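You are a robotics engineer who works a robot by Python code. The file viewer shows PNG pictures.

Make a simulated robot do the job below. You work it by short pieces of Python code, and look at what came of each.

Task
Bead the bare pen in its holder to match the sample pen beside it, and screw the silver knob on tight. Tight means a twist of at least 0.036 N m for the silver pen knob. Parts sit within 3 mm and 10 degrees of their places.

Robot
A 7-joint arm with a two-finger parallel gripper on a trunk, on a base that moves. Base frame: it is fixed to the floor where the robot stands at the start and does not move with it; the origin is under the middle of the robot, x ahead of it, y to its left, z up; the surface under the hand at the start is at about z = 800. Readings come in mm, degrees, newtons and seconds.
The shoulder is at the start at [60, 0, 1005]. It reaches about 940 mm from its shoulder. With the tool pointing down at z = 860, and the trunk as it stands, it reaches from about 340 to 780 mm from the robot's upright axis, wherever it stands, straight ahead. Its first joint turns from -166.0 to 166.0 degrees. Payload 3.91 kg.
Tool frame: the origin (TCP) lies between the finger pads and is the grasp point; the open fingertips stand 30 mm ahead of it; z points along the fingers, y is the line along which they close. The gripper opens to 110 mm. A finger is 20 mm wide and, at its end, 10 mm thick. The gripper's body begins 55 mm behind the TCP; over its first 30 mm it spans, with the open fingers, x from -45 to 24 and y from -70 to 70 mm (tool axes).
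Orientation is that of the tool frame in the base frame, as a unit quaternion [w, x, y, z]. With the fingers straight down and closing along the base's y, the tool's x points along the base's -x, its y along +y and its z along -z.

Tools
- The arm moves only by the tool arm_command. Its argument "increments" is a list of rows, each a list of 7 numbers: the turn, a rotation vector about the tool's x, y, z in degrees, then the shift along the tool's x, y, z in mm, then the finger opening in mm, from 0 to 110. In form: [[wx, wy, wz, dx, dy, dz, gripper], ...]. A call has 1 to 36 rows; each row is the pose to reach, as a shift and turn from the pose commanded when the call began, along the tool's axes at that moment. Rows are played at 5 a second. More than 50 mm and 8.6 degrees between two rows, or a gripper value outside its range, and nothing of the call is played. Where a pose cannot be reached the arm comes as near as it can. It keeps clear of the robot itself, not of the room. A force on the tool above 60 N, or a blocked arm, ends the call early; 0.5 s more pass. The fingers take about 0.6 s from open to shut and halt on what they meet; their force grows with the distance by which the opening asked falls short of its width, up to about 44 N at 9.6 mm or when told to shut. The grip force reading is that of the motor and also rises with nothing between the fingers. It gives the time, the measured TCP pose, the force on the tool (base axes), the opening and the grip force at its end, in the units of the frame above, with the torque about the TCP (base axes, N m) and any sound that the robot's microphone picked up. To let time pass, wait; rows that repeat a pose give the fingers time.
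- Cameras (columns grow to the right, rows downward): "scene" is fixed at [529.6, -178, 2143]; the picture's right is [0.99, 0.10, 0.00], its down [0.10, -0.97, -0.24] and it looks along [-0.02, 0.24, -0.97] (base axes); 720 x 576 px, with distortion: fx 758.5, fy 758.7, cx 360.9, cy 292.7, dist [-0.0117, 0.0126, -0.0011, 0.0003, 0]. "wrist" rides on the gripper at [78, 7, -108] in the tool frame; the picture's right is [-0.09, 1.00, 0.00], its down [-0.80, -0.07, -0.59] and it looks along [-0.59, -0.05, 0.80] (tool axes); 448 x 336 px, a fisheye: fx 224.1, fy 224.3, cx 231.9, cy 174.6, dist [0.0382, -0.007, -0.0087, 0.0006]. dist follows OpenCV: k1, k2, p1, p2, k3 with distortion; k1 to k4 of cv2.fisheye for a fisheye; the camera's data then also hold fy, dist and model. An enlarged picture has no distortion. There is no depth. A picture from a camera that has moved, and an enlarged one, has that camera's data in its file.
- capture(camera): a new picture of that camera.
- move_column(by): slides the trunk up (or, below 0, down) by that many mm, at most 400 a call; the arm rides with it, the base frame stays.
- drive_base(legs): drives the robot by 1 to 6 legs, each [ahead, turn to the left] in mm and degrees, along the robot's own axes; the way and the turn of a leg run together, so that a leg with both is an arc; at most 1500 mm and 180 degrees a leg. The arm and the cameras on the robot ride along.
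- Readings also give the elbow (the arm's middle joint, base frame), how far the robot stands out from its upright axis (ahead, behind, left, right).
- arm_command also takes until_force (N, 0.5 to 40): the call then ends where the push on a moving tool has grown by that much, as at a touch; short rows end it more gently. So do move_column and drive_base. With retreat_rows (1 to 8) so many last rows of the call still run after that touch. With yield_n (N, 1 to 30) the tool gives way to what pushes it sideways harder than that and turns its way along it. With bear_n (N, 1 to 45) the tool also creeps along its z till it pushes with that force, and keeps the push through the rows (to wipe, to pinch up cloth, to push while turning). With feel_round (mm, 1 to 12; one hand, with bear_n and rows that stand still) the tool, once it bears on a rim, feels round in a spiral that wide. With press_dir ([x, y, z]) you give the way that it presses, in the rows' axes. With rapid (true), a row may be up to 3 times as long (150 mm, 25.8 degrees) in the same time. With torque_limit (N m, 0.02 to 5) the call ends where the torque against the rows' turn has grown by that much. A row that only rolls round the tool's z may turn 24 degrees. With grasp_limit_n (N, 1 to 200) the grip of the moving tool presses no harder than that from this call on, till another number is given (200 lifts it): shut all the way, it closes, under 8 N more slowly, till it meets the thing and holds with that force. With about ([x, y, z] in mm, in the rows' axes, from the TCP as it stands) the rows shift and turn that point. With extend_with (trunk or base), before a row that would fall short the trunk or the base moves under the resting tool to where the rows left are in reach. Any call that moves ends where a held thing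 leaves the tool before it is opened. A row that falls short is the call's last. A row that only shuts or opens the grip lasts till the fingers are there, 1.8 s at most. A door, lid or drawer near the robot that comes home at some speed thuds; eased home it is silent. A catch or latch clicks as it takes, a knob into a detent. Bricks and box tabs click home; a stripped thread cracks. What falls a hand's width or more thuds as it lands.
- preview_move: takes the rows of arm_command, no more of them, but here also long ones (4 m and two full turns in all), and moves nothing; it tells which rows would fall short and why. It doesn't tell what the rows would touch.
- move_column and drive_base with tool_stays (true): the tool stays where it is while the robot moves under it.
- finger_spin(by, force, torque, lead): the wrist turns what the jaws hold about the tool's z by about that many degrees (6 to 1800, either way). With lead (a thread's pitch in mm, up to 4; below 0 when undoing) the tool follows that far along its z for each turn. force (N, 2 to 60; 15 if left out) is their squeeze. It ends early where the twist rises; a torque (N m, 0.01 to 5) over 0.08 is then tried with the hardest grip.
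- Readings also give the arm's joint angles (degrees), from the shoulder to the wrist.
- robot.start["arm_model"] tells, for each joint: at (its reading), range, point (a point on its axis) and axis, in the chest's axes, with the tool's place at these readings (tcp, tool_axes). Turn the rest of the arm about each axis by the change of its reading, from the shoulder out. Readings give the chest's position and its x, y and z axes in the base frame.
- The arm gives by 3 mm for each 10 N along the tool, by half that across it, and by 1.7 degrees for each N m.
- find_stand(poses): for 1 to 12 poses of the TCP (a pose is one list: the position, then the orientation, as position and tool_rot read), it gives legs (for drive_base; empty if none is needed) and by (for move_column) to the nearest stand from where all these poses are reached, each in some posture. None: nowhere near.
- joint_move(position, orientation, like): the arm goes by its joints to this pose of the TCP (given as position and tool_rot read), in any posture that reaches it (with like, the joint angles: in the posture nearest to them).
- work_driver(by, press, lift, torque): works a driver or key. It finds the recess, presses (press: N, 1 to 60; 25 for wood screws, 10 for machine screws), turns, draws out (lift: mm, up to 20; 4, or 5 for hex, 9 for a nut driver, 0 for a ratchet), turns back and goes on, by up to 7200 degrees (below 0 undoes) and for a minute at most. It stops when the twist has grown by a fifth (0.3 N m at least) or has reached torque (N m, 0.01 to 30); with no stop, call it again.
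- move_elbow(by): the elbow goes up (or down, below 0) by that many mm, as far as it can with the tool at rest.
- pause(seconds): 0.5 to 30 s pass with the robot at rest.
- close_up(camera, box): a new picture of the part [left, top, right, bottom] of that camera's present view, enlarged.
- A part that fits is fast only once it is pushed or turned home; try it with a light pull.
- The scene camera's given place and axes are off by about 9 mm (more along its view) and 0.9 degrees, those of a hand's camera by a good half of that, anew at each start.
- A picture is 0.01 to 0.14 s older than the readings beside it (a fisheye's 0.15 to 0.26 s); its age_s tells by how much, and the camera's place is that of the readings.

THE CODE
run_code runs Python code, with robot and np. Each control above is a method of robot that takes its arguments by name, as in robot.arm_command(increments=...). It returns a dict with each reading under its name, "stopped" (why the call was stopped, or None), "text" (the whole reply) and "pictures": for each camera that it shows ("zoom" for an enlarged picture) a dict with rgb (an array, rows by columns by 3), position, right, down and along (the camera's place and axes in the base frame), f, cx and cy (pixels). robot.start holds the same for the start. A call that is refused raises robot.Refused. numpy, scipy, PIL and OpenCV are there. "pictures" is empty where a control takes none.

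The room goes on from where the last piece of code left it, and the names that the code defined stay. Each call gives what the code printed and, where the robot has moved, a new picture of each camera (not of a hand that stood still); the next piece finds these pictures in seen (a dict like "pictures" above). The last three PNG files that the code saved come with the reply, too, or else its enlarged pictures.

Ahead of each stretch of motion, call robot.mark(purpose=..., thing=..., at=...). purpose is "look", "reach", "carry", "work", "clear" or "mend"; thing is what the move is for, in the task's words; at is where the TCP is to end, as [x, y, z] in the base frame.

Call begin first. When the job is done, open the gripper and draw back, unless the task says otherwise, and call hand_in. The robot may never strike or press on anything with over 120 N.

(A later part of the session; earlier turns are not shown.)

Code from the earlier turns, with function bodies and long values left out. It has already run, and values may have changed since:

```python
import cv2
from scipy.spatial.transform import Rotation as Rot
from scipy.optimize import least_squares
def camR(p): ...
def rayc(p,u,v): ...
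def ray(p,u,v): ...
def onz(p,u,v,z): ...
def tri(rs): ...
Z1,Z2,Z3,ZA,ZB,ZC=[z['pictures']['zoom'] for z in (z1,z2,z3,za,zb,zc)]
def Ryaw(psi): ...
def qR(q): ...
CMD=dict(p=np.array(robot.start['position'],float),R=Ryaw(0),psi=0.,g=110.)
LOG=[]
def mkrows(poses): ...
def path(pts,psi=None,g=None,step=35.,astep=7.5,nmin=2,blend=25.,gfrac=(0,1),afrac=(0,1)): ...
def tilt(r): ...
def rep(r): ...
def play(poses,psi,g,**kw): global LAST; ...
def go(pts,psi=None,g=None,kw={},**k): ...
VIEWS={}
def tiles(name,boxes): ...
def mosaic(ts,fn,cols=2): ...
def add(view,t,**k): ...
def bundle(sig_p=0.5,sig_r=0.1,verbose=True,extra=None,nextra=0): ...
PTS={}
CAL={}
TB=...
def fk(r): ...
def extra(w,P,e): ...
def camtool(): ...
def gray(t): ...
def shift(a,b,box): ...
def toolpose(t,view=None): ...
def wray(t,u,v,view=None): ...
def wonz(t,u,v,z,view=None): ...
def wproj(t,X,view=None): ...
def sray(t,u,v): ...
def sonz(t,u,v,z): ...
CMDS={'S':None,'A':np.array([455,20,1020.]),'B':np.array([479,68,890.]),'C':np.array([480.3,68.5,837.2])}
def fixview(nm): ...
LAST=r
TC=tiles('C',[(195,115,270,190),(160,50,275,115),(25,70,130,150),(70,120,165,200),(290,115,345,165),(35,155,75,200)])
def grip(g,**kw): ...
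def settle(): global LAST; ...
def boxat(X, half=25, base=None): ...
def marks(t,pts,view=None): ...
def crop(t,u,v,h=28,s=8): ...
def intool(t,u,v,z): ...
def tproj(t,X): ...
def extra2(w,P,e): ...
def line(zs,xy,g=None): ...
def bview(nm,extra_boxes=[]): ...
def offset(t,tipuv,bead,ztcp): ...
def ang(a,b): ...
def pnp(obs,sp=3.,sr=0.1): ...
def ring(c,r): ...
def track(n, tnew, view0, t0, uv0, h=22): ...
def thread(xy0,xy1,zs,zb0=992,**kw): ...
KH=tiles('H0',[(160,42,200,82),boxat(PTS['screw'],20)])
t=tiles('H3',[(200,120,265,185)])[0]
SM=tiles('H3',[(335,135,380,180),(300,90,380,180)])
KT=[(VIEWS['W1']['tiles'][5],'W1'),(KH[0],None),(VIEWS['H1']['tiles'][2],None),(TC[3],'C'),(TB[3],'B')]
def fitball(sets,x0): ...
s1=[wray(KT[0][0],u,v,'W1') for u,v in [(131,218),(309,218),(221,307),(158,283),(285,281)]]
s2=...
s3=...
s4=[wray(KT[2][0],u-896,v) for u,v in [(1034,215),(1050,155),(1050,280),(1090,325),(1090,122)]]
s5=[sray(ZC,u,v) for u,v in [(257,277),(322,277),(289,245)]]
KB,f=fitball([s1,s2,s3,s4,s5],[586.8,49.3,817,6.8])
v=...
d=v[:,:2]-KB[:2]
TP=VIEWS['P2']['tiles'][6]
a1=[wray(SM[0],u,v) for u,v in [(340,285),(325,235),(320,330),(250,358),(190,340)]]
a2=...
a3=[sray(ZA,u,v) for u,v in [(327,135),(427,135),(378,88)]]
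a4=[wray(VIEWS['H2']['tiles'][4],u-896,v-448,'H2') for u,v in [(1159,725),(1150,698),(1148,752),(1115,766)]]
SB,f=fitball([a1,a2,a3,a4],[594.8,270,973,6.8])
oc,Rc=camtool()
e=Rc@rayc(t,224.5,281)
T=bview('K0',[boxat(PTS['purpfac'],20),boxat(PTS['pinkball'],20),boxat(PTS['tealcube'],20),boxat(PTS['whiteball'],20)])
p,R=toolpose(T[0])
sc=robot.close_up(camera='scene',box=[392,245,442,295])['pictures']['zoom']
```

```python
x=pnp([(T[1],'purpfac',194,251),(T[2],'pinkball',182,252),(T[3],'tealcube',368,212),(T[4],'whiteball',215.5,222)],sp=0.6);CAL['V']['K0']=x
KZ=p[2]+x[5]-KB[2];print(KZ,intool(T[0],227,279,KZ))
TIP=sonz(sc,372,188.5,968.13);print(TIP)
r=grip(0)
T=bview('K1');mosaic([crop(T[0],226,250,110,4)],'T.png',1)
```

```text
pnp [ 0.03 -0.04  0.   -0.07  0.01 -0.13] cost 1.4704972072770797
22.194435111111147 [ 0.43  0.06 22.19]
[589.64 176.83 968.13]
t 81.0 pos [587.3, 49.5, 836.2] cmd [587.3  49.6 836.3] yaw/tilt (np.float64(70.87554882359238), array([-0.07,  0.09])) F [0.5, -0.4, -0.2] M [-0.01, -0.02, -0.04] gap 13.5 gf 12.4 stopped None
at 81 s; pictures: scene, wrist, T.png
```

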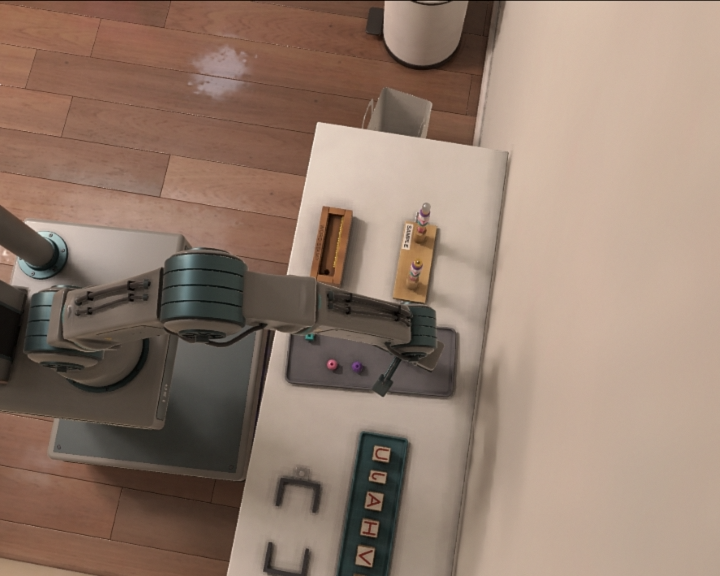

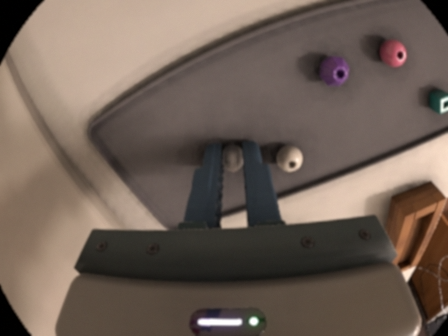

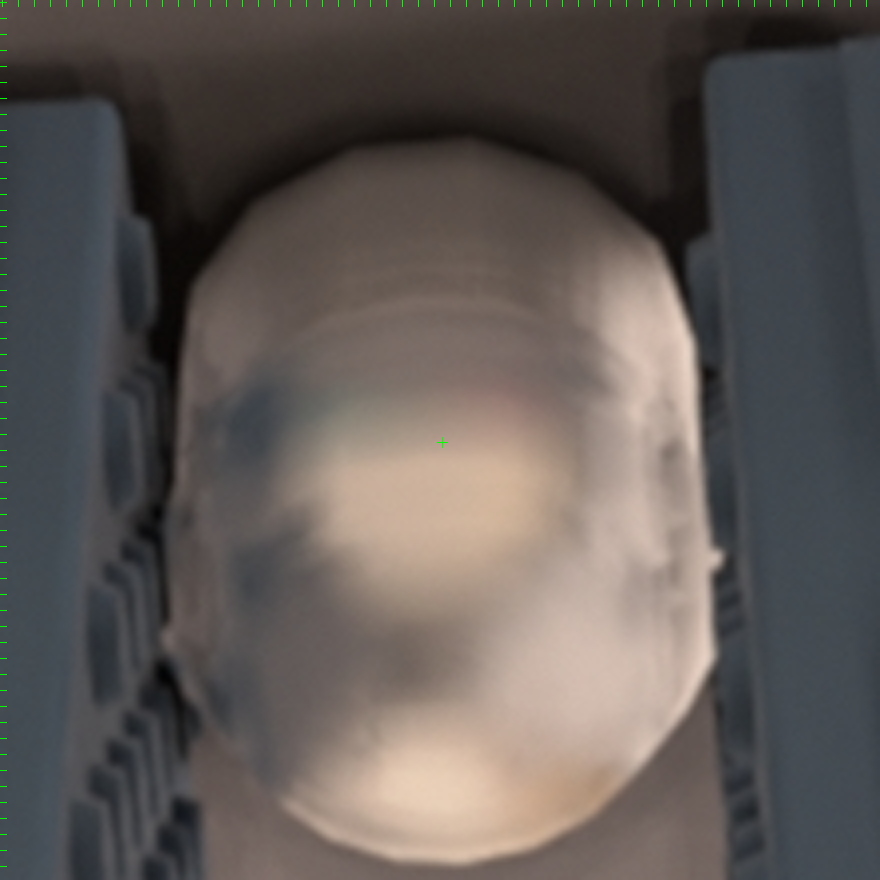

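```python
KZ=22.0;BEAD=intool(T[0],226.3,284,KZ);print(BEAD)
robot.mark(purpose='carry',thing='silver pen knob',at=[589.6,177,999])
tgt=TIP-Ryaw(131)@BEAD+[0.2,0.9,0];print(tgt)
r=go([[587.3,52,895],[tgt[0],135,1016],[tgt[0],tgt[1],1017]],psi=131,afrac=(0.12,0.9),blend=35);settle()
T=bview('K2',[boxat(PTS['screw'],20),boxat(PTS['whiteball'],20),boxat((PTS['purpfac']+PTS['pinkball'])/2,25),boxat(PTS['tealcube'],20)]);p,R=toolpose(T[0]);u,v=wproj(T[0],TIP);print(p,u,v)
mosaic([T[0],crop(T[0],round(u),round(v))]+[marks(t,list(PTS.values())) for t in T[1:]],'T.png',3)
print(LAST['text'])
```

```text
[-0.04 -0.05 22.  ]
[589.83 177.68 990.13]
t 84.1 pos [589.9, 178.3, 1017.5] cmd [ 589.83  177.68 1017.  ] yaw/tilt (np.float64(130.7138842970251), array([ 0.06, -0.15])) F [0.0, 0.0, -0.6] M [-0.01, 0.0, 0.01] gap 13.5 gf 12.1 stopped None
t 84.6 pos [590.0, 177.8, 1017.6] cmd [ 589.83  177.68 1017.  ] yaw/tilt (np.float64(130.7138842970251), array([ 0.06, -0.15])) F [-0.1, -0.2, 0.0] M [0.01, 0.0, -0.03] gap 13.5 gf 12.2 stopped None
[ 589.45  177.31 1017.19] 226.31829033530323 152.28695543580454
time_s: 84.6
position: [590.0, 177.8, 1017.6]
tool_rot: [0.001, 0.909, -0.417, 0.001]
contact_force: [-0.1, -0.2, 0.0]
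mean force: [0.08, -0.31, -0.27]
moment: [0.01, 0.0, -0.03]
finger_gap: 13.5
grasp_force: 12.2
joint angles: [-5.5, 30.5, 19.4, 82.5, -10.6, 68.7, -104.4]
elbow: [277.8, 34.6, 1314.1]
trunk travel left (down, up): [-450.0, 160.0]
robot x, y, heading: [-1.8, -4.3, -0.1]
stands out: [658.0, 250.0, 258.0, 258.0]
chest position: [-0.2, 0.2, 1004.7]
chest axes: [[1.0, 0.0, -0.0001], [0.0, 1.0, -0.0001], [0.0001, 0.0001, 1.0]]
at 85 s; pictures: scene, wrist, T.png
```

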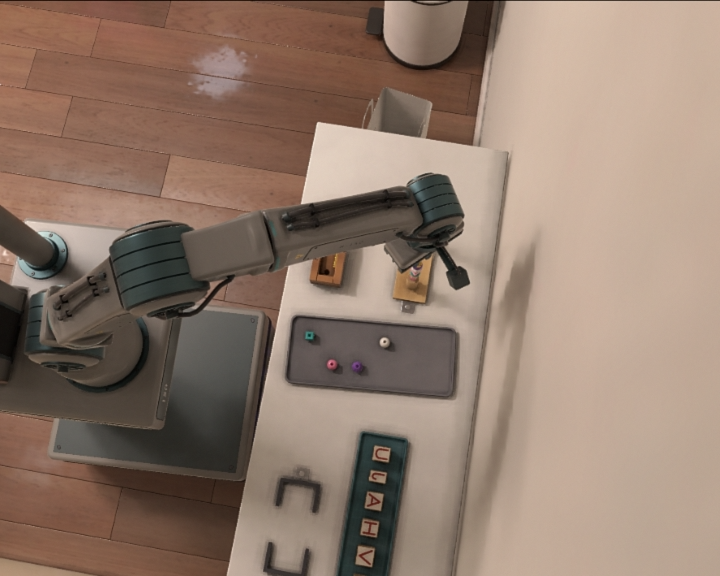

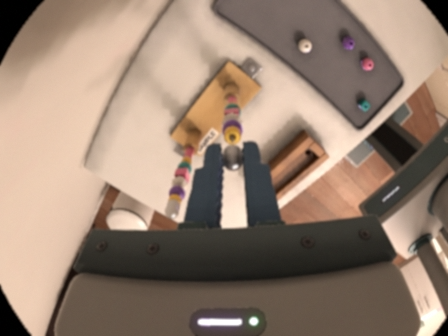

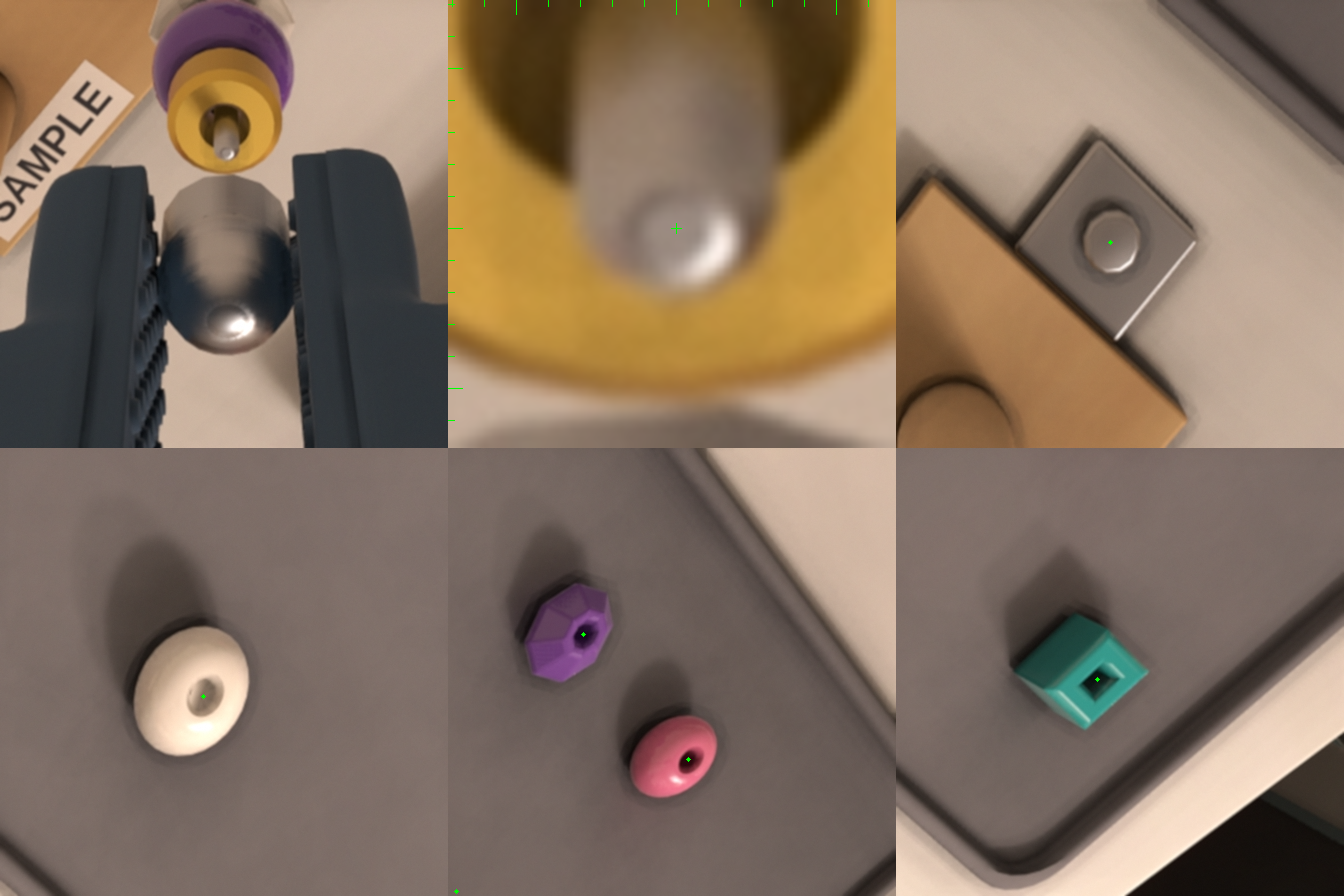

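```python
x=pnp([(T[1],'screw',215.5,242),(T[2],'whiteball',205,248),(T[3],'purpfac',137,187),(T[3],'pinkball',242,312),(T[4],'tealcube',203,233)],sp=0.6);CAL['V']['K2']=x
print(p+x[3:])
BEAD=intool(T[0],226.3,283,KZ)
xy=offset(T[0],(226.3,153.5),BEAD,p[2]+x[5]);print(xy)
r=thread(xy,xy,[1012,1007,1003.5,1002,1001,1000,999,998,997,996,995,994],zb0=1100) if False else play(line([1012,1007,1003.5,1002,1001,1000,999,998,997,996,995,994],xy),131,0,until_force=2.5)
print(r['text']);print(fk(r))
t=tiles('K3',[(200,120,265,185)])[0]
mosaic([t],'T.png',1)
```

```text
pnp [ 0.02 -0.04  0.04  0.13  0.06 -0.16] cost 0.4810933539006671
[ 589.58  177.37 1017.03]
rod in tool [ 0.29  0.1  48.9 ] bead [ 0.08 -0.04 22.  ] shift [ 0.03 -0.25]
[589.86 177.42]
t 86.8 pos [588.9, 177.4, 1000.5] cmd [589.86 177.42 994.  ] yaw/tilt (np.float64(131.22588831329068), array([ 0.16, -0.2 ])) F [-0.2, -0.1, 0.0] M [0.0, -0.01, 0.02] gap 13.5 gf 12.4 stopped stopped in row 8: the force on the tool changed by as much as was asked; the commanded pose now lies on the row's line, as far along as the tool got
time_s: 86.8
position: [588.9, 177.4, 1000.5]
tool_rot: [0.001, 0.911, -0.413, 0.002]
contact_force: [-0.2, -0.1, 0.0]
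moment: [0.0, -0.01, 0.02]
finger_gap: 13.5
grasp_force: 12.4
joint angles: [-5.5, 31.2, 19.4, 84.1, -11.0, 66.5, -104.5]
elbow: [283.8, 34.1, 1311.7]
joints allow a turn about the tool's z of: [320.0, -100.0]
trunk travel left (down, up): [-450.0, 160.0]
robot x, y, heading: [-1.8, -4.3, -0.1]
stands out: [658.0, 250.0, 258.0, 258.0]
chest position: [-0.3, 0.2, 1004.6]
chest axes: [[1.0, 0.0, 0.0], [0.0, 1.0, -0.0001], [0.0, 0.0001, 1.0]]
stopped in row 8: the force on the tool changed by as much as was asked; the commanded pose now lies on the row's line, as far along as the tool got
time_s: 86.8
position: [588.9, 177.4, 1000.5]
tool_rot: [0.001, 0.911, -0.413, 0.002]
contact_force: [-0.2, -0.1, 0.0]
moment: [0.0, -0.01, 0.02]
finger_gap: 13.5
grasp_force: 12.4
joint angles: [-5.5, 31.2, 19.4, 84.1, -11.0, 66.5, -104.5]
elbow: [283.8, 34.1, 1311.7]
joints allow a turn about the tool's z of: [320.0, -100.0]
trunk travel left (down, up): [-450.0, 160.0]
robot x, y, heading: [-1.8, -4.3, -0.1]
stands out: [658.0, 250.0, 258.0, 258.0]
chest position: [-0.3, 0.2, 1004.6]
chest axes: [[1.0, 0.0, 0.0], [0.0, 1.0, -0.0001], [0.0, 0.0001, 1.0]]
stopped in row 8: the force on the tool changed by as much as was asked; the commanded pose now lies on the row's line, as far along as the tool got
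[ 588.63  178.05 1000.92]
at 87 s; pictures: scene, wrist, T.png
```

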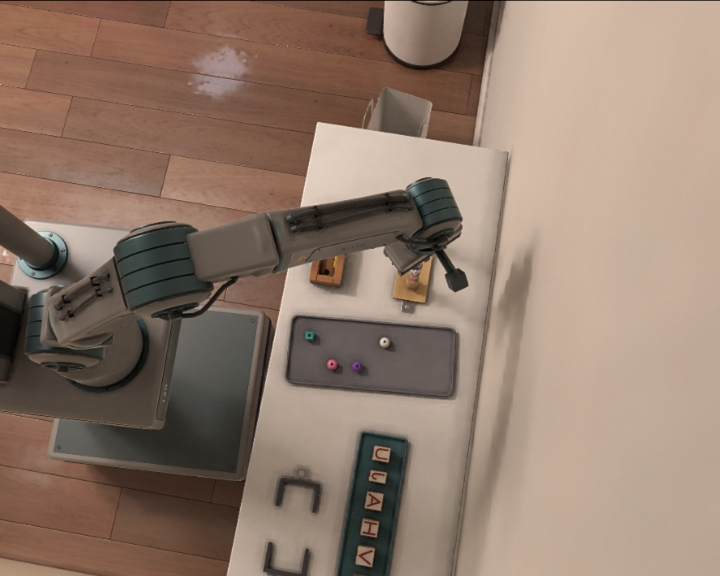

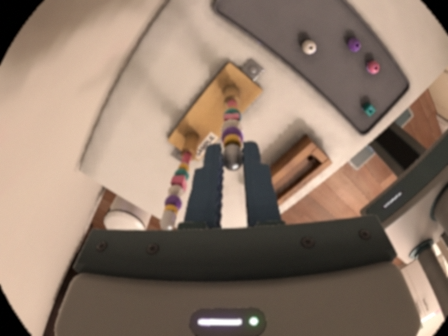

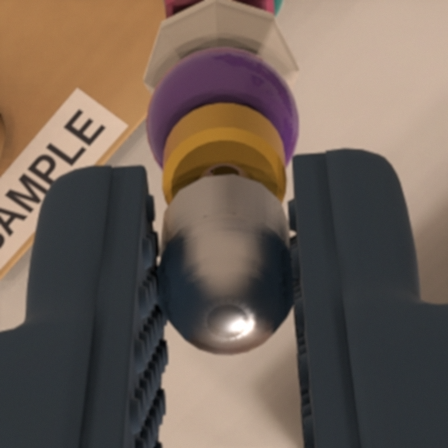

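```python
CMD['p'][2]=1000.2
V2=VIEWS['K2']['tiles'];TIP=VIEWS['K2']['p']+CAL['V']['K2'][3:]+VIEWS['K2']['R']@intool(V2[0],226.3,153.5,48.9);print(TIP)
def locate(nm,ref=None):
    T=bview(nm,[boxat(PTS['screw'],20),boxat(PTS['whiteball'],20),boxat((PTS['purpfac']+PTS['pinkball'])/2,25),boxat(PTS['tealcube'],20)]);p,R=toolpose(T[0])
    ob=[track('screw',T[1],'K2',V2[1],(215.5,242),40),track('whiteball',T[2],'K2',V2[2],(205,248),30),track('purpfac',T[3],'K2',V2[3],(137,187)),track('pinkball',T[3],'K2',V2[3],(242,312)),track('tealcube',T[4],'K2',V2[4],(203,233))]
    x=pnp(ob,sp=0.8);CAL['V'][nm]=x;R=Rot.from_rotvec(x[:3],degrees=True).as_matrix()@R
    p,R=toolpose(T[0],nm)
    return T,p,R
T,p,R=locate('K4');print(p,np.degrees(R[:2,2]),'knob base',p+R@np.array([BEAD[0],BEAD[1],32.4]))
im=cv2.resize(T[0]['rgb'],None,fx=2,fy=2,interpolation=cv2.INTER_CUBIC)
for X in ring([TIP[0],TIP[1],961.2],6.75)+ring([TIP[0],TIP[1],962],2.85):
    u,v=wproj(T[0],X,'K4');cv2.circle(im,(int(2*u+1),int(2*v+1)),2,(0,255,0),-1)
im0=cv2.resize(V2[0]['rgb'],None,fx=2,fy=2,interpolation=cv2.INTER_CUBIC)
for X in ring([TIP[0],TIP[1],961.2],6.75)+ring([TIP[0],TIP[1],962],2.85):
    u,v=wproj(V2[0],X,'K2');cv2.circle(im0,(int(2*u+1),int(2*v+1)),2,(0,255,0),-1)
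mosaic([im0[:760,200:700],im[:760,200:700]],'T.png',2)
```

```text
[589.73 176.95 968.13]
screw (np.float64(213.2432415854937), np.float64(229.28020381874467)) 3.9674277380108833 0.18448404967784882 0.9953918
whiteball (np.float64(203.3123915541987), np.float64(241.467855774108)) 3.3292346596717834 0.18789130449295044 0.9954183
purpfac (np.float64(133.07429300184708), np.float64(188.54500185582924)) 2.6188936829566956 0.7928224802017212 0.9927878
pinkball (np.float64(236.36807016055957), np.float64(317.03128389800304)) 1.8314919173717499 0.14122234284877777 0.9964765
tealcube (np.float64(197.08703135164546), np.float64(235.81232306875296)) 2.6776677668094635 1.0140648810192943 0.9971257
pnp [ 0.02 -0.03  0.01  0.34  0.21  0.04] cost 0.3649628991617296
[ 589.08  177.76 1000.84] [ 0.08 -0.12] knob base [589.21 177.65 968.44]
at 87 s; pictures: T.png
```

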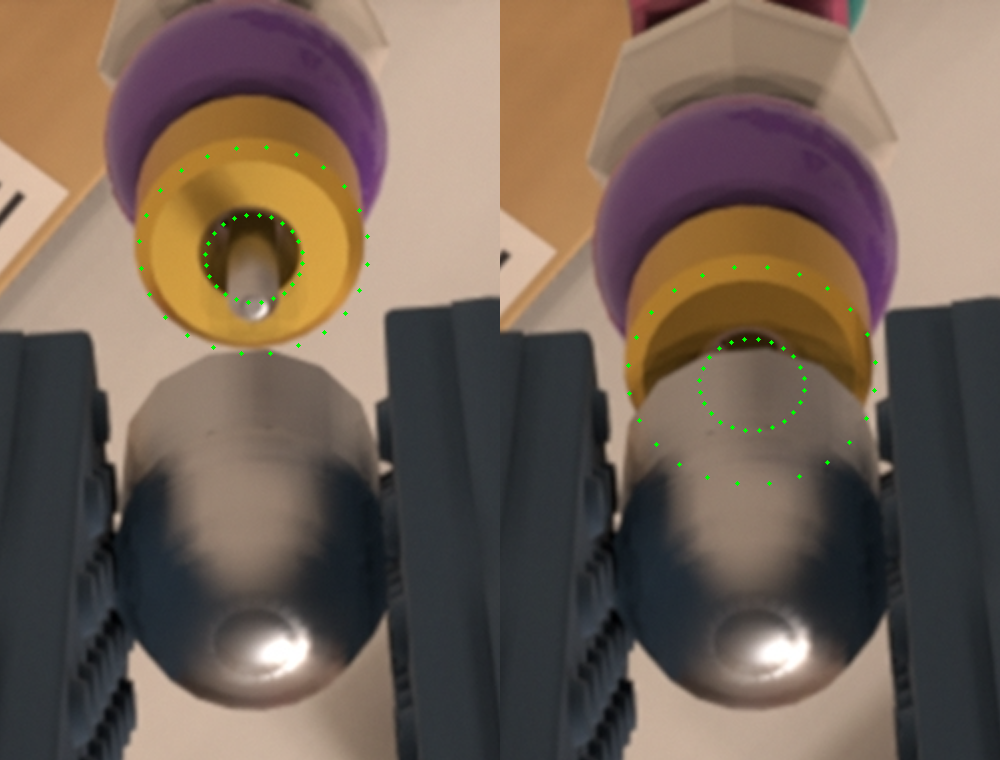

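```python
robot.mark(purpose='work',thing='silver pen knob',at=[589.7,177,995])
q=CMD['p']+[0.45,-0.6,0]
r=play([(q,CMD['R'],0)]*5,131,0,bear_n=3)
print(r['text'])
T,p,R=locate('K5');print(p,np.degrees(R[:2,2]),'knob base',p+R@np.array([BEAD[0],BEAD[1],32.4]))
def overlay(T,nm,zt=962):
    im=cv2.resize(T[0]['rgb'],None,fx=2,fy=2,interpolation=cv2.INTER_CUBIC)
    for X in ring([TIP[0],TIP[1],zt-0.8],6.75)+ring([TIP[0],TIP[1],zt],2.85):
        u,v=wproj(T[0],X,nm);cv2.circle(im,(int(2*u+1),int(2*v+1)),2,(0,255,0),-1)
    return im[:760,200:700]
mosaic([im[:760,200:700],overlay(T,'K5')],'T.png',2)
```

```text
t 88.0 pos [588.7, 177.3, 1000.6] cmd [ 590.31  176.82 1000.2 ] yaw/tilt (np.float64(131.22588831329068), array([ 0.16, -0.2 ])) F [-0.2, 0.5, 2.5] M [0.01, 0.02, 0.01] gap 13.5 gf 11.8 stopped None
time_s: 88.0
position: [588.7, 177.3, 1000.6]
tool_rot: [0.001, 0.911, -0.413, 0.002]
contact_force: [-0.2, 0.5, 2.5]
mean force: [-0.18, 0.42, 2.58]
moment: [0.01, 0.02, 0.01]
finger_gap: 13.5
grasp_force: 11.8
joint angles: [-5.4, 31.2, 19.4, 84.1, -11.0, 66.4, -104.6]
elbow: [283.8, 34.1, 1311.7]
joints allow a turn about the tool's z of: [320.0, -100.0]
trunk travel left (down, up): [-450.0, 160.0]
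robot x, y, heading: [-1.8, -4.3, -0.1]
stands out: [658.0, 250.0, 258.0, 258.0]
chest position: [-0.4, 0.2, 1004.7]
chest axes: [[1.0, 0.0, 0.0001], [0.0, 1.0, -0.0001], [-0.0001, 0.0001, 1.0]]
screw (np.float64(215.7356090060839), np.float64(233.1901054139165)) -1.2802520096302032 0.9458461105823517 0.9943338
whiteball (np.float64(205.45968192549833), np.float64(246.7034891187767)) -1.9816035311669111 0.13926565647125244 0.9962442
purpfac (np.float64(134.36129576783208), np.float64(192.43778633854276)) -1.1943673938512802 0.730539470911026 0.9952066
pinkball (np.float64(237.36529867371723), np.float64(320.7286634930068)) -1.602803498506546 0.08058970421552658 0.99514884
tealcube (np.float64(197.9143620116272), np.float64(240.17611254352124)) -1.2013875246047974 0.7713002860546112 0.9971849
pnp [-0.02  0.   -0.   -0.1  -0.14  0.03] cost 0.1896671510819502
[ 589.18  176.75 1000.96] [ 0.08 -0.03] knob base [589.3  176.69 968.56]
at 88 s; pictures: scene, wrist, T.png
```

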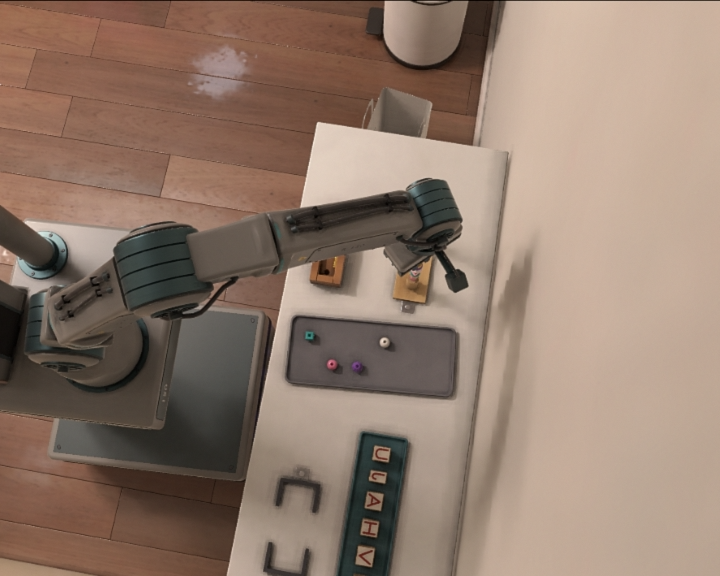

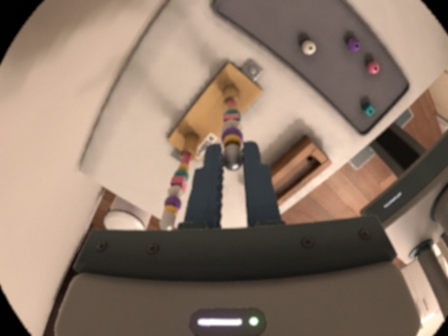

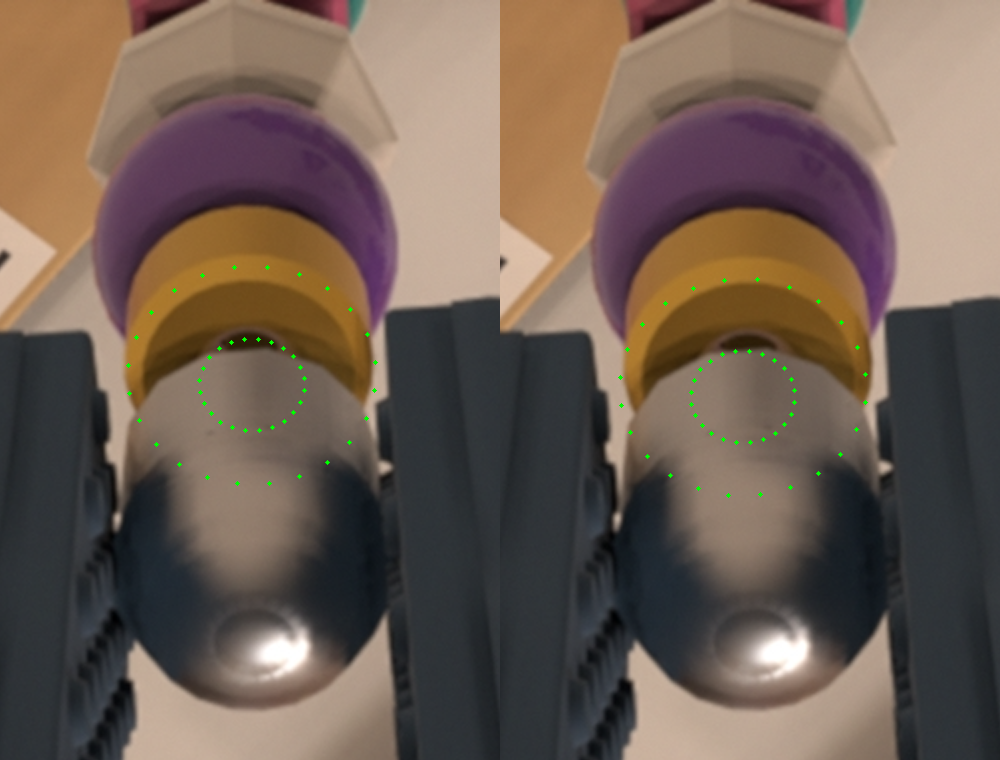

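```python
def sp(t,uv,zt): return intool(t,(uv[0]+200-1)/2,(uv[1]-1)/2,zt)
for zs in (961.2,962):
    a=sp(V2[0],(252,206),1017.03-zs);b=sp(T[0],(247,328),1000.9-zs);a2=sp(V2[0],(250,95),1017.03-zs+7.2);b2=sp(T[0],(246,207),1000.9-zs+7.2)
    print(zs,'mouth near edge',a,b,'bottom near edge',a2,b2)
print('knob base near edge',sp(T[0],(250,349),32.4),'ball far',sp(T[0],(254,709),22-7*0.53))
print([ (r['time_s'],r['position'],fk(r).round(2).tolist()) for r in LOG[-3:]])
mosaic([crop(V2[0],226,128,56,8),crop(T[0],226,165,56,8)],'T.png',2)
```

```text
961.2 mouth near edge [ 3.28  0.27 55.83] [ 3.99 -0.02 39.7 ] bottom near edge [ 7.    0.46 63.03] [ 7.6   0.23 46.9 ]
962 mouth near edge [ 3.67  0.3  55.03] [ 4.42  0.01 38.9 ] bottom near edge [ 7.35  0.49 62.23] [ 7.99  0.26 46.1 ]
knob base near edge [ 6.69  0.32 32.4 ] ball far [-5.96 -0.49 18.29]
[(84.1, [589.9, 178.3, 1017.5], [589.04, 177.38, 1016.81]), (86.8, [588.9, 177.4, 1000.5], [588.63, 178.05, 1000.92]), (88.0, [588.7, 177.3, 1000.6], [589.16, 177.29, 1001.08])]
at 88 s; pictures: T.png
```

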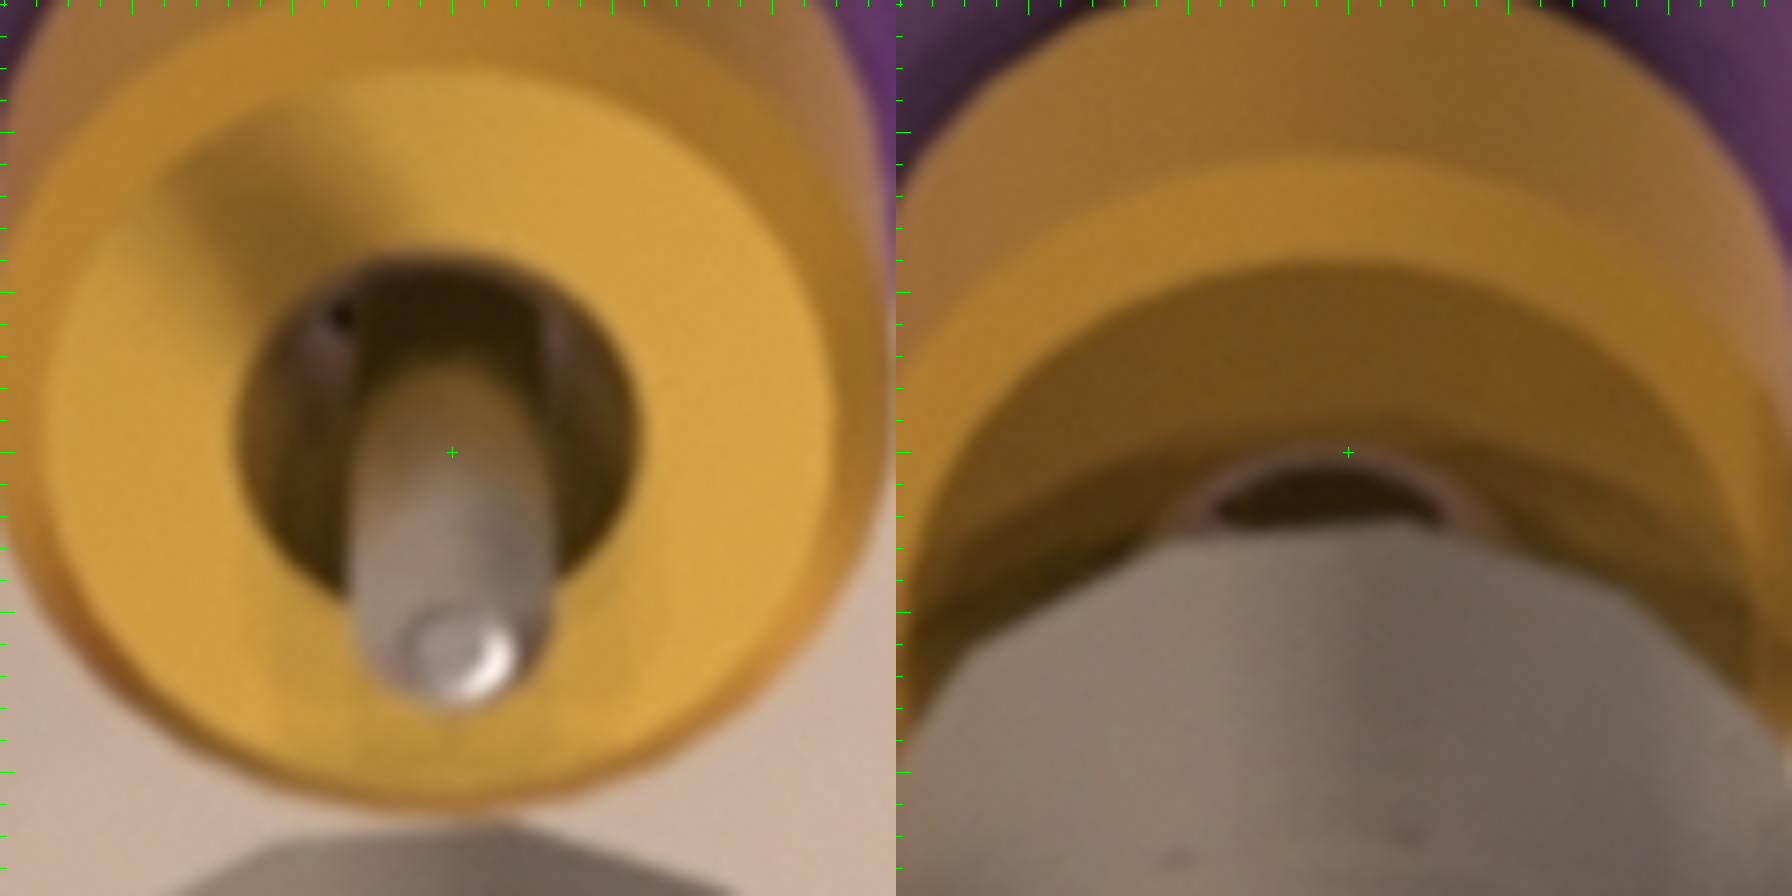

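```python
robot.mark(purpose='mend',thing='silver pen knob',at=[589.9,176.2,1002])
R0=CMD['R'];q1=CMD['p']+[0,0,2.2];q2=q1+R0@np.array([0.85,-0.1,0])
r=play([(q1,R0,0),(q2,R0,0),(q2,R0,0)],131,0)
T,p,R=locate('K6');print(p,np.degrees(R[:2,2]),'knob base',p+R@np.array([BEAD[0],BEAD[1],32.4]))
mosaic([crop(VIEWS['K5']['tiles'][0],226,165,75,6),crop(T[0],226,165,75,6)],'T.png',2)
```

```text
t 88.8 pos [590.5, 175.5, 1001.3] cmd [ 590.94  176.25 1002.4 ] yaw/tilt (np.float64(131.22588831329068), array([ 0.16, -0.2 ])) F [-0.5, 0.1, 0.7] M [0.0, 0.01, 0.01] gap 13.5 gf 12.1 stopped None
screw (np.float64(215.5569239615453), np.float64(233.17194213170728)) -1.2441204488277435 -8.819223761558533 0.9935704
whiteball (np.float64(202.68935412738523), np.float64(247.81748354148317)) 0.8006992936134338 -12.65070515871048 0.9947126
purpfac (np.float64(137.7784628876435), np.float64(191.13901315800774)) 3.0665939152240753 -8.242031291127205 0.9955097
pinkball (np.float64(241.3758631717359), np.float64(319.67312890542496)) 3.41611385345459 -7.694717735052109 0.9948087
tealcube (np.float64(201.38300859369735), np.float64(245.96811944433887)) 4.88840839266777 -6.703811317682266 0.99627703
pnp [ 0.06  0.03 -0.05 -0.9   0.66 -0.48] cost 2.15931252614667
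[ 589.41  176.88 1001.46] [ 0.02 -0.05] knob base [589.5  176.81 969.06]
at 89 s; pictures: scene, wrist, T.png
```

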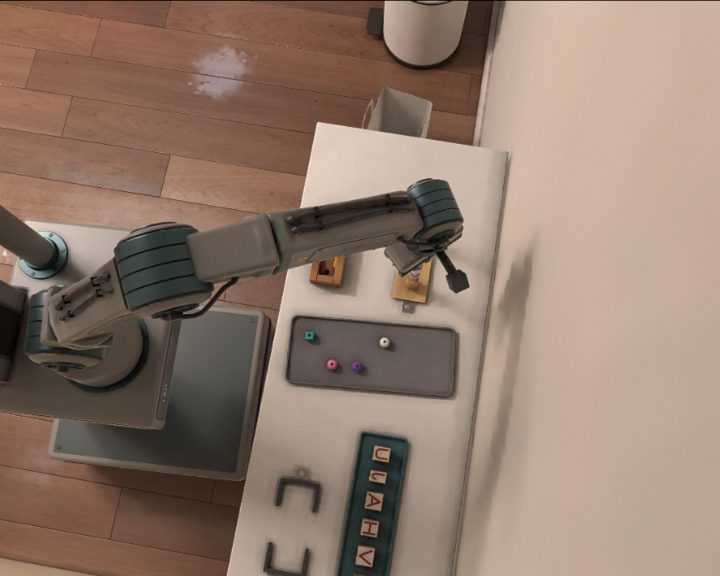

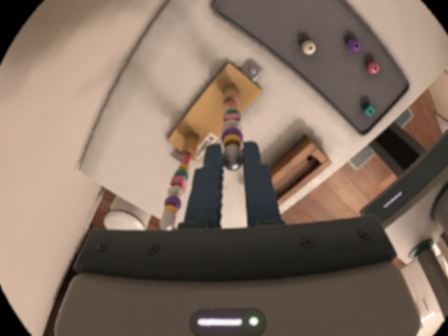

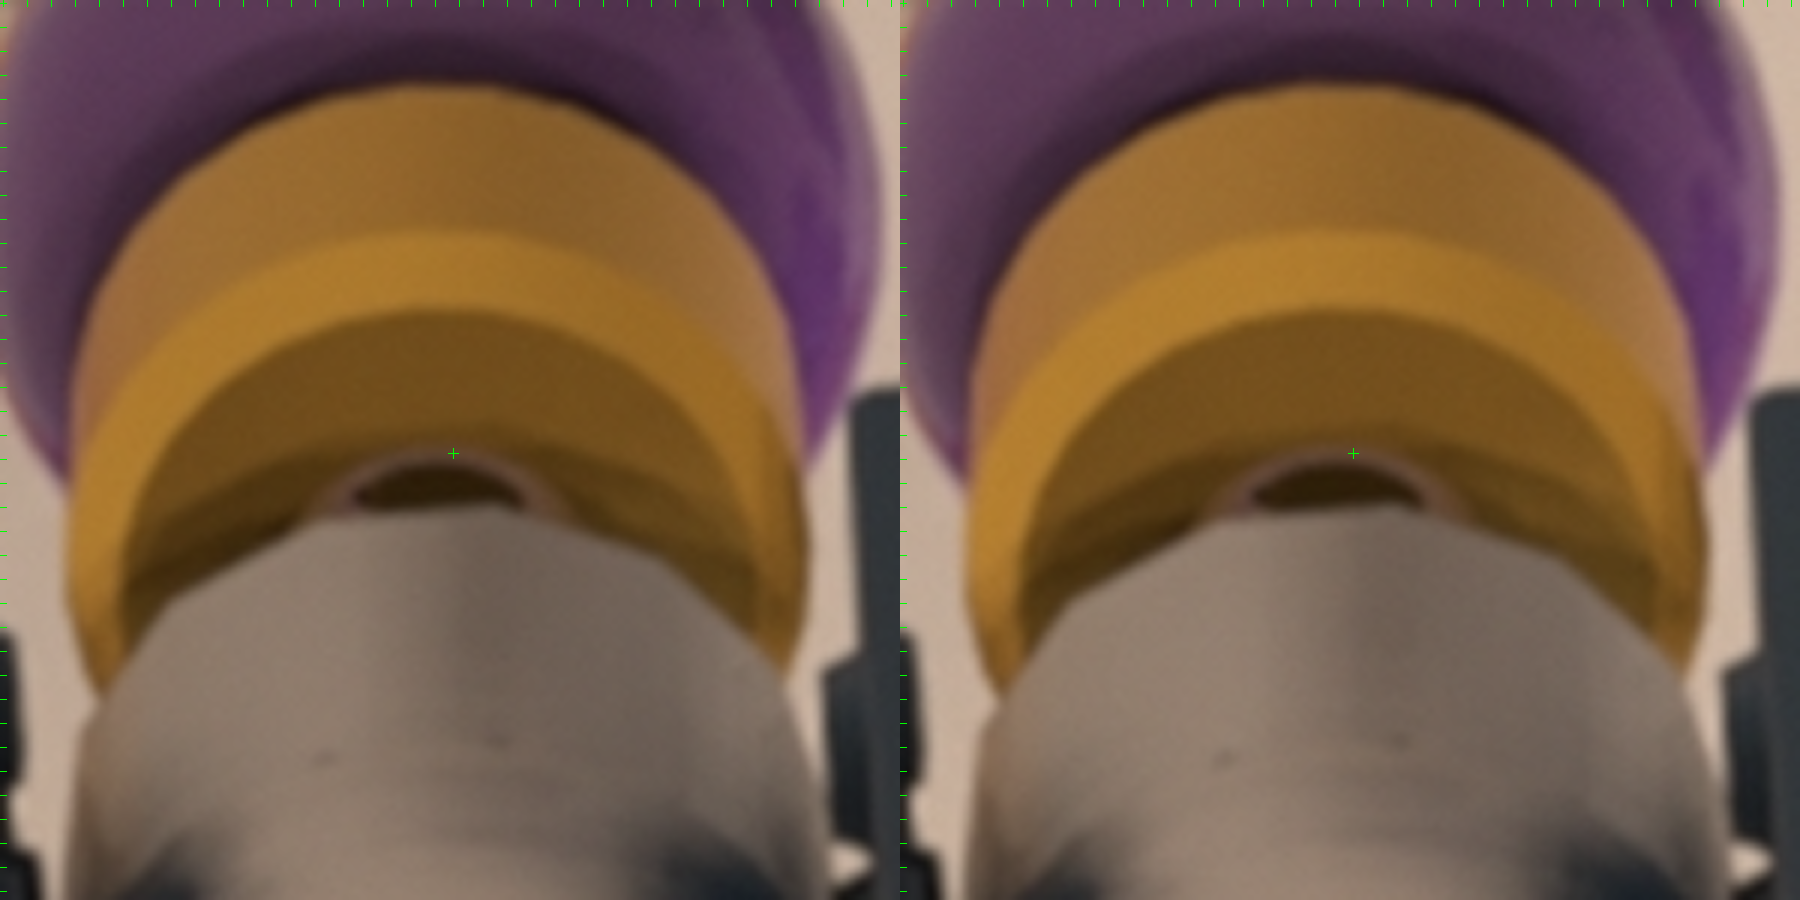

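```python
r=settle();print(r['text'])
T,p,R=locate('K7');print(p,np.degrees(R[:2,2]),'knob base',p+R@np.array([BEAD[0],BEAD[1],32.4]))
mosaic([crop(VIEWS['K5']['tiles'][0],226,165,75,6),crop(T[0],226,165,75,6)],'T.png',2)
print(shift(VIEWS['K5']['tiles'][0],T[0],(170,60,280,160)),shift(VIEWS['K4']['tiles'][0],VIEWS['K5']['tiles'][0],(170,60,280,160)))
```

```text
t 89.3 pos [590.5, 175.6, 1001.4] cmd [ 590.94  176.25 1002.4 ] yaw/tilt (np.float64(131.22588831329068), array([ 0.16, -0.2 ])) F [-0.9, -0.4, -0.1] M [-0.01, 0.0, -0.04] gap 13.5 gf 11.9 stopped None
time_s: 89.3
position: [590.5, 175.6, 1001.4]
tool_rot: [0.001, 0.911, -0.413, 0.002]
contact_force: [-0.9, -0.4, -0.1]
mean force: [-0.1, -0.05, -0.44]
moment: [-0.01, 0.0, -0.04]
finger_gap: 13.5
grasp_force: 11.9
joint angles: [-5.3, 31.3, 19.4, 83.8, -11.0, 66.7, -104.7]
elbow: [286.1, 34.0, 1312.4]
trunk travel left (down, up): [-450.0, 160.0]
robot x, y, heading: [-1.8, -4.3, -0.1]
stands out: [660.0, 250.0, 258.0, 258.0]
chest position: [-0.2, 0.2, 1004.6]
chest axes: [[1.0, 0.0, -0.0001], [0.0, 1.0, -0.0001], [0.0001, 0.0001, 1.0]]
screw (np.float64(216.06082957723106), np.float64(233.17137251563895)) -0.3241575360298157 -0.056543245911598206 0.9912839
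whiteball (np.float64(203.13227683155304), np.float64(247.76193921886625)) -1.0640307068824768 -1.7545319646596909 0.99503165
purpfac (np.float64(138.10074263841761), np.float64(191.05822611723102)) 0.33354195952415466 -0.5429786741733551 0.99262273
pinkball (np.float64(241.74823919200924), np.float64(319.58036161668247)) 0.033062051981687546 -1.5322509706020355 0.9944991
tealcube (np.float64(201.95767066297424), np.float64(245.8920542284623)) 0.6748494207859039 -0.4545579254627228 0.99400395
pnp [-0.    0.   -0.02 -0.15  0.02 -0.09] cost 0.4138696353204178
[ 590.2   176.14 1001.81] [ 0.07 -0.11] knob base [590.32 176.04 969.41]
(np.float64(2.901420868933201), np.float64(10.314244240522385), np.float32(0.9868632)) (np.float64(-0.529728889465332), np.float64(1.3129807710647583), np.float32(0.99565953))
at 89 s; pictures: scene, wrist, T.png
```

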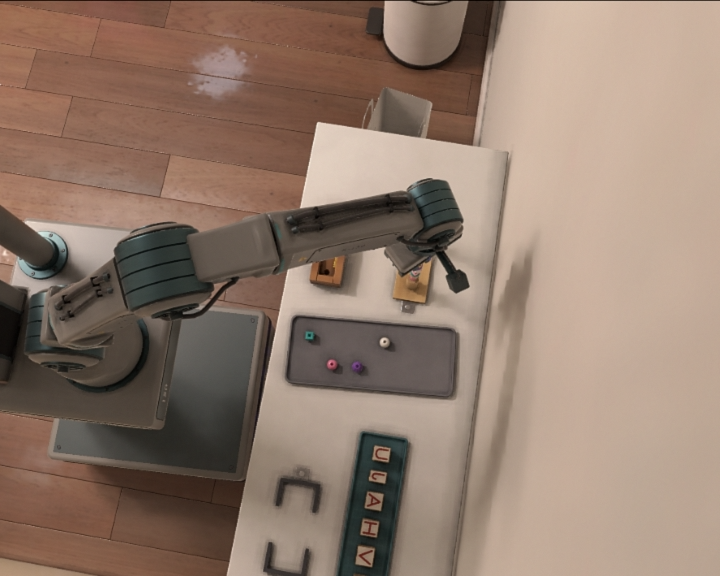

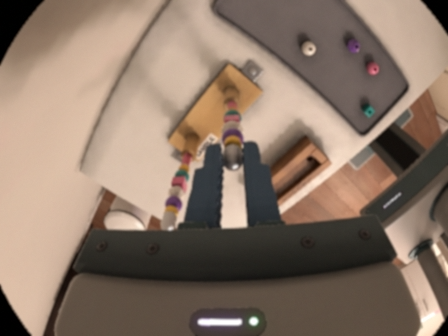

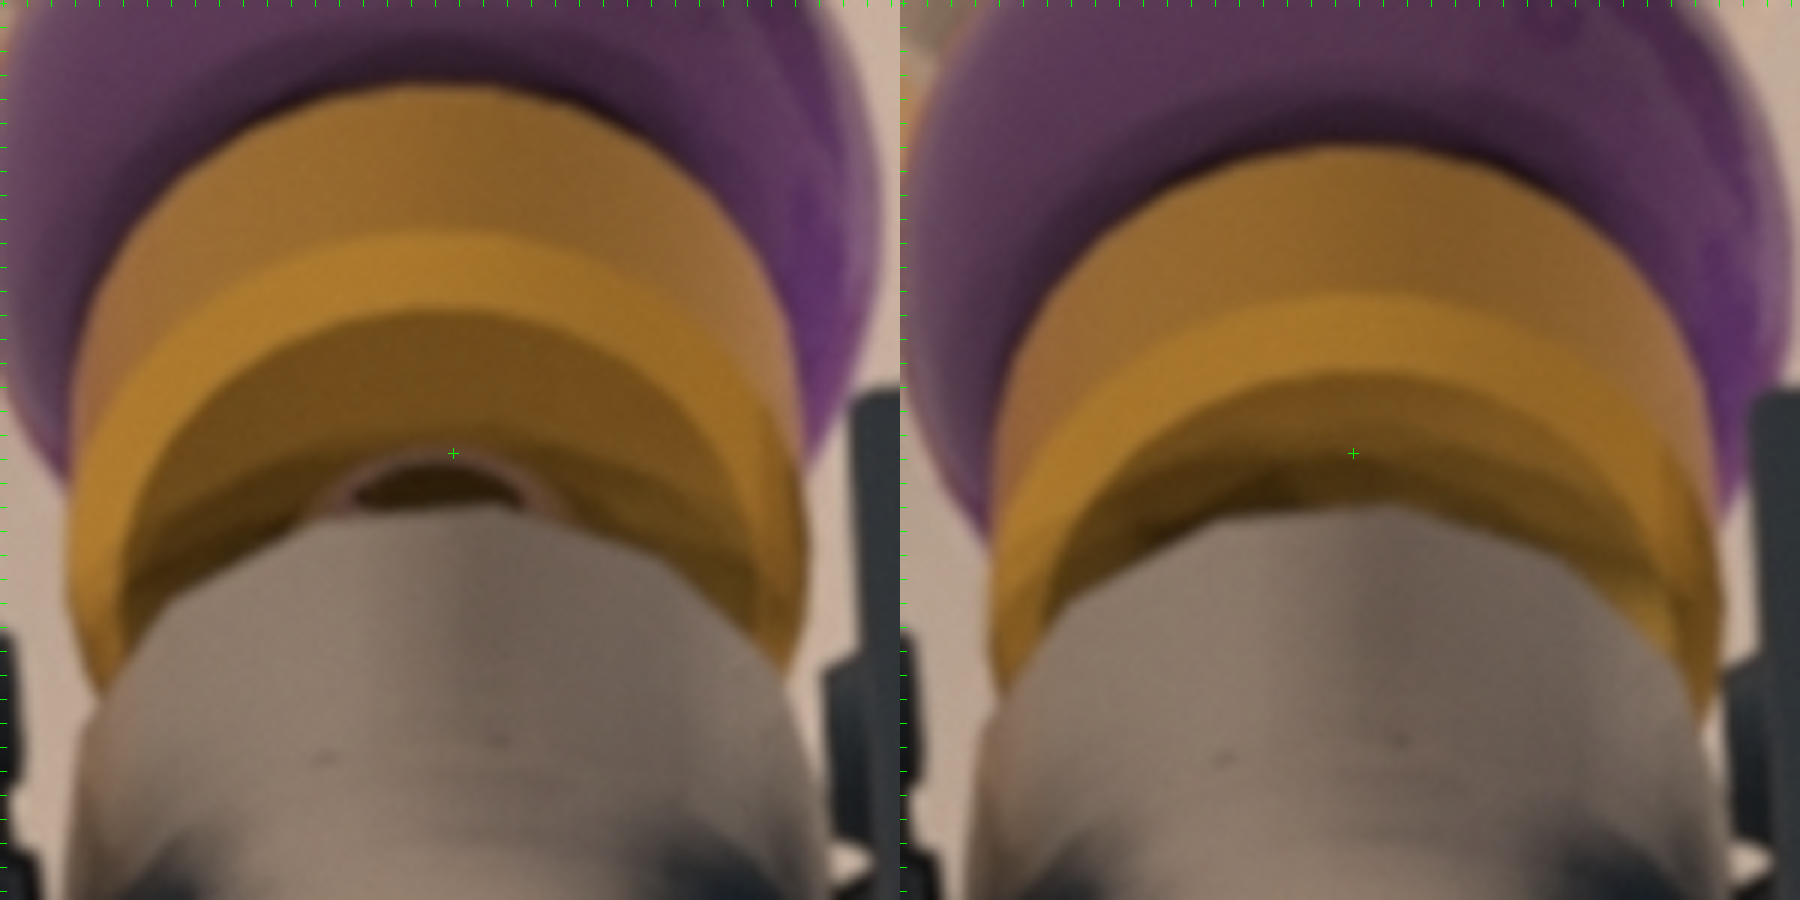

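```python
q=CMD['p']+R0@np.array([-1.25,0.05,0])
r=play([(q,R0,0)]*2,131,0)
robot.mark(purpose='work',thing='silver pen knob',at=[589.7,177,995])
r=play([(q,R0,0)]*5,131,0,bear_n=3)
print(r['text'])
T,p,R=locate('K8');print(p,np.degrees(R[:2,2]),'knob base',p+R@np.array([0.3,BEAD[1],32.4]))
mosaic([crop(VIEWS['K5']['tiles'][0],226,165,75,6),crop(T[0],226,165,75,6)],'T.png',2)
print(shift(VIEWS['K5']['tiles'][0],T[0],(170,60,280,160)))
```

```text
t 89.7 pos [589.9, 177.1, 1001.5] cmd [ 590.08  177.16 1002.4 ] yaw/tilt (np.float64(131.22588831329068), array([ 0.16, -0.2 ])) F [-0.4, 0.0, 0.1] M [-0.02, 0.04, 0.01] gap 13.5 gf 11.5 stopped None
t 90.9 pos [588.9, 178.3, 1001.0] cmd [ 590.08  177.16 1002.4 ] yaw/tilt (np.float64(131.22588831329068), array([ 0.16, -0.2 ])) F [-0.2, -0.5, 3.1] M [-0.02, 0.02, 0.01] gap 13.5 gf 12.6 stopped None
time_s: 90.9
position: [588.9, 178.3, 1001.0]
tool_rot: [0.001, 0.911, -0.413, 0.002]
contact_force: [-0.2, -0.5, 3.1]
mean force: [0.05, -0.1, 2.3]
moment: [-0.02, 0.02, 0.01]
finger_gap: 13.5
grasp_force: 12.6
joint angles: [-5.5, 31.2, 19.4, 84.1, -11.0, 66.4, -104.5]
elbow: [285.4, 35.6, 1310.8]
joints allow a turn about the tool's z of: [320.0, -100.0]
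trunk travel left (down, up): [-450.0, 160.0]
robot x, y, heading: [-1.8, -4.3, -0.1]
stands out: [658.0, 250.0, 258.0, 258.0]
chest position: [-0.4, 0.2, 1004.6]
chest axes: [[1.0, 0.0, 0.0001], [0.0, 1.0, -0.0001], [-0.0001, 0.0001, 1.0]]
screw (np.float64(218.09335452084596), np.float64(228.81121592528586)) 0.09845136106014252 1.2058455049991608 0.9965886
whiteball (np.float64(207.50927430790694), np.float64(242.54993067746932)) 0.54156893491745 -0.9051371812820435 0.9940883
purpfac (np.float64(135.3789775718269), np.float64(189.96392715788124)) 1.3118975162506104 -0.15537317097187042 0.993298
pinkball (np.float64(238.1930094916272), np.float64(318.38535424992926)) 1.3237095475196838 -0.7121175527572632 0.99504167
tealcube (np.float64(198.3325927501554), np.float64(245.28573116051348)) 2.5443462133407593 0.6845324635505676 0.9947874
pnp [ 0.   -0.02 -0.03 -0.08 -0.01 -0.36] cost 0.4689567387042764
[ 589.09  177.71 1001.24] [ 0.15 -0.05] knob base [589.4  177.48 968.84]
(np.float64(2.9610832147300243), np.float64(-3.1201574578881264), np.float32(0.9984691))
at 91 s; pictures: scene, wrist, T.png
```

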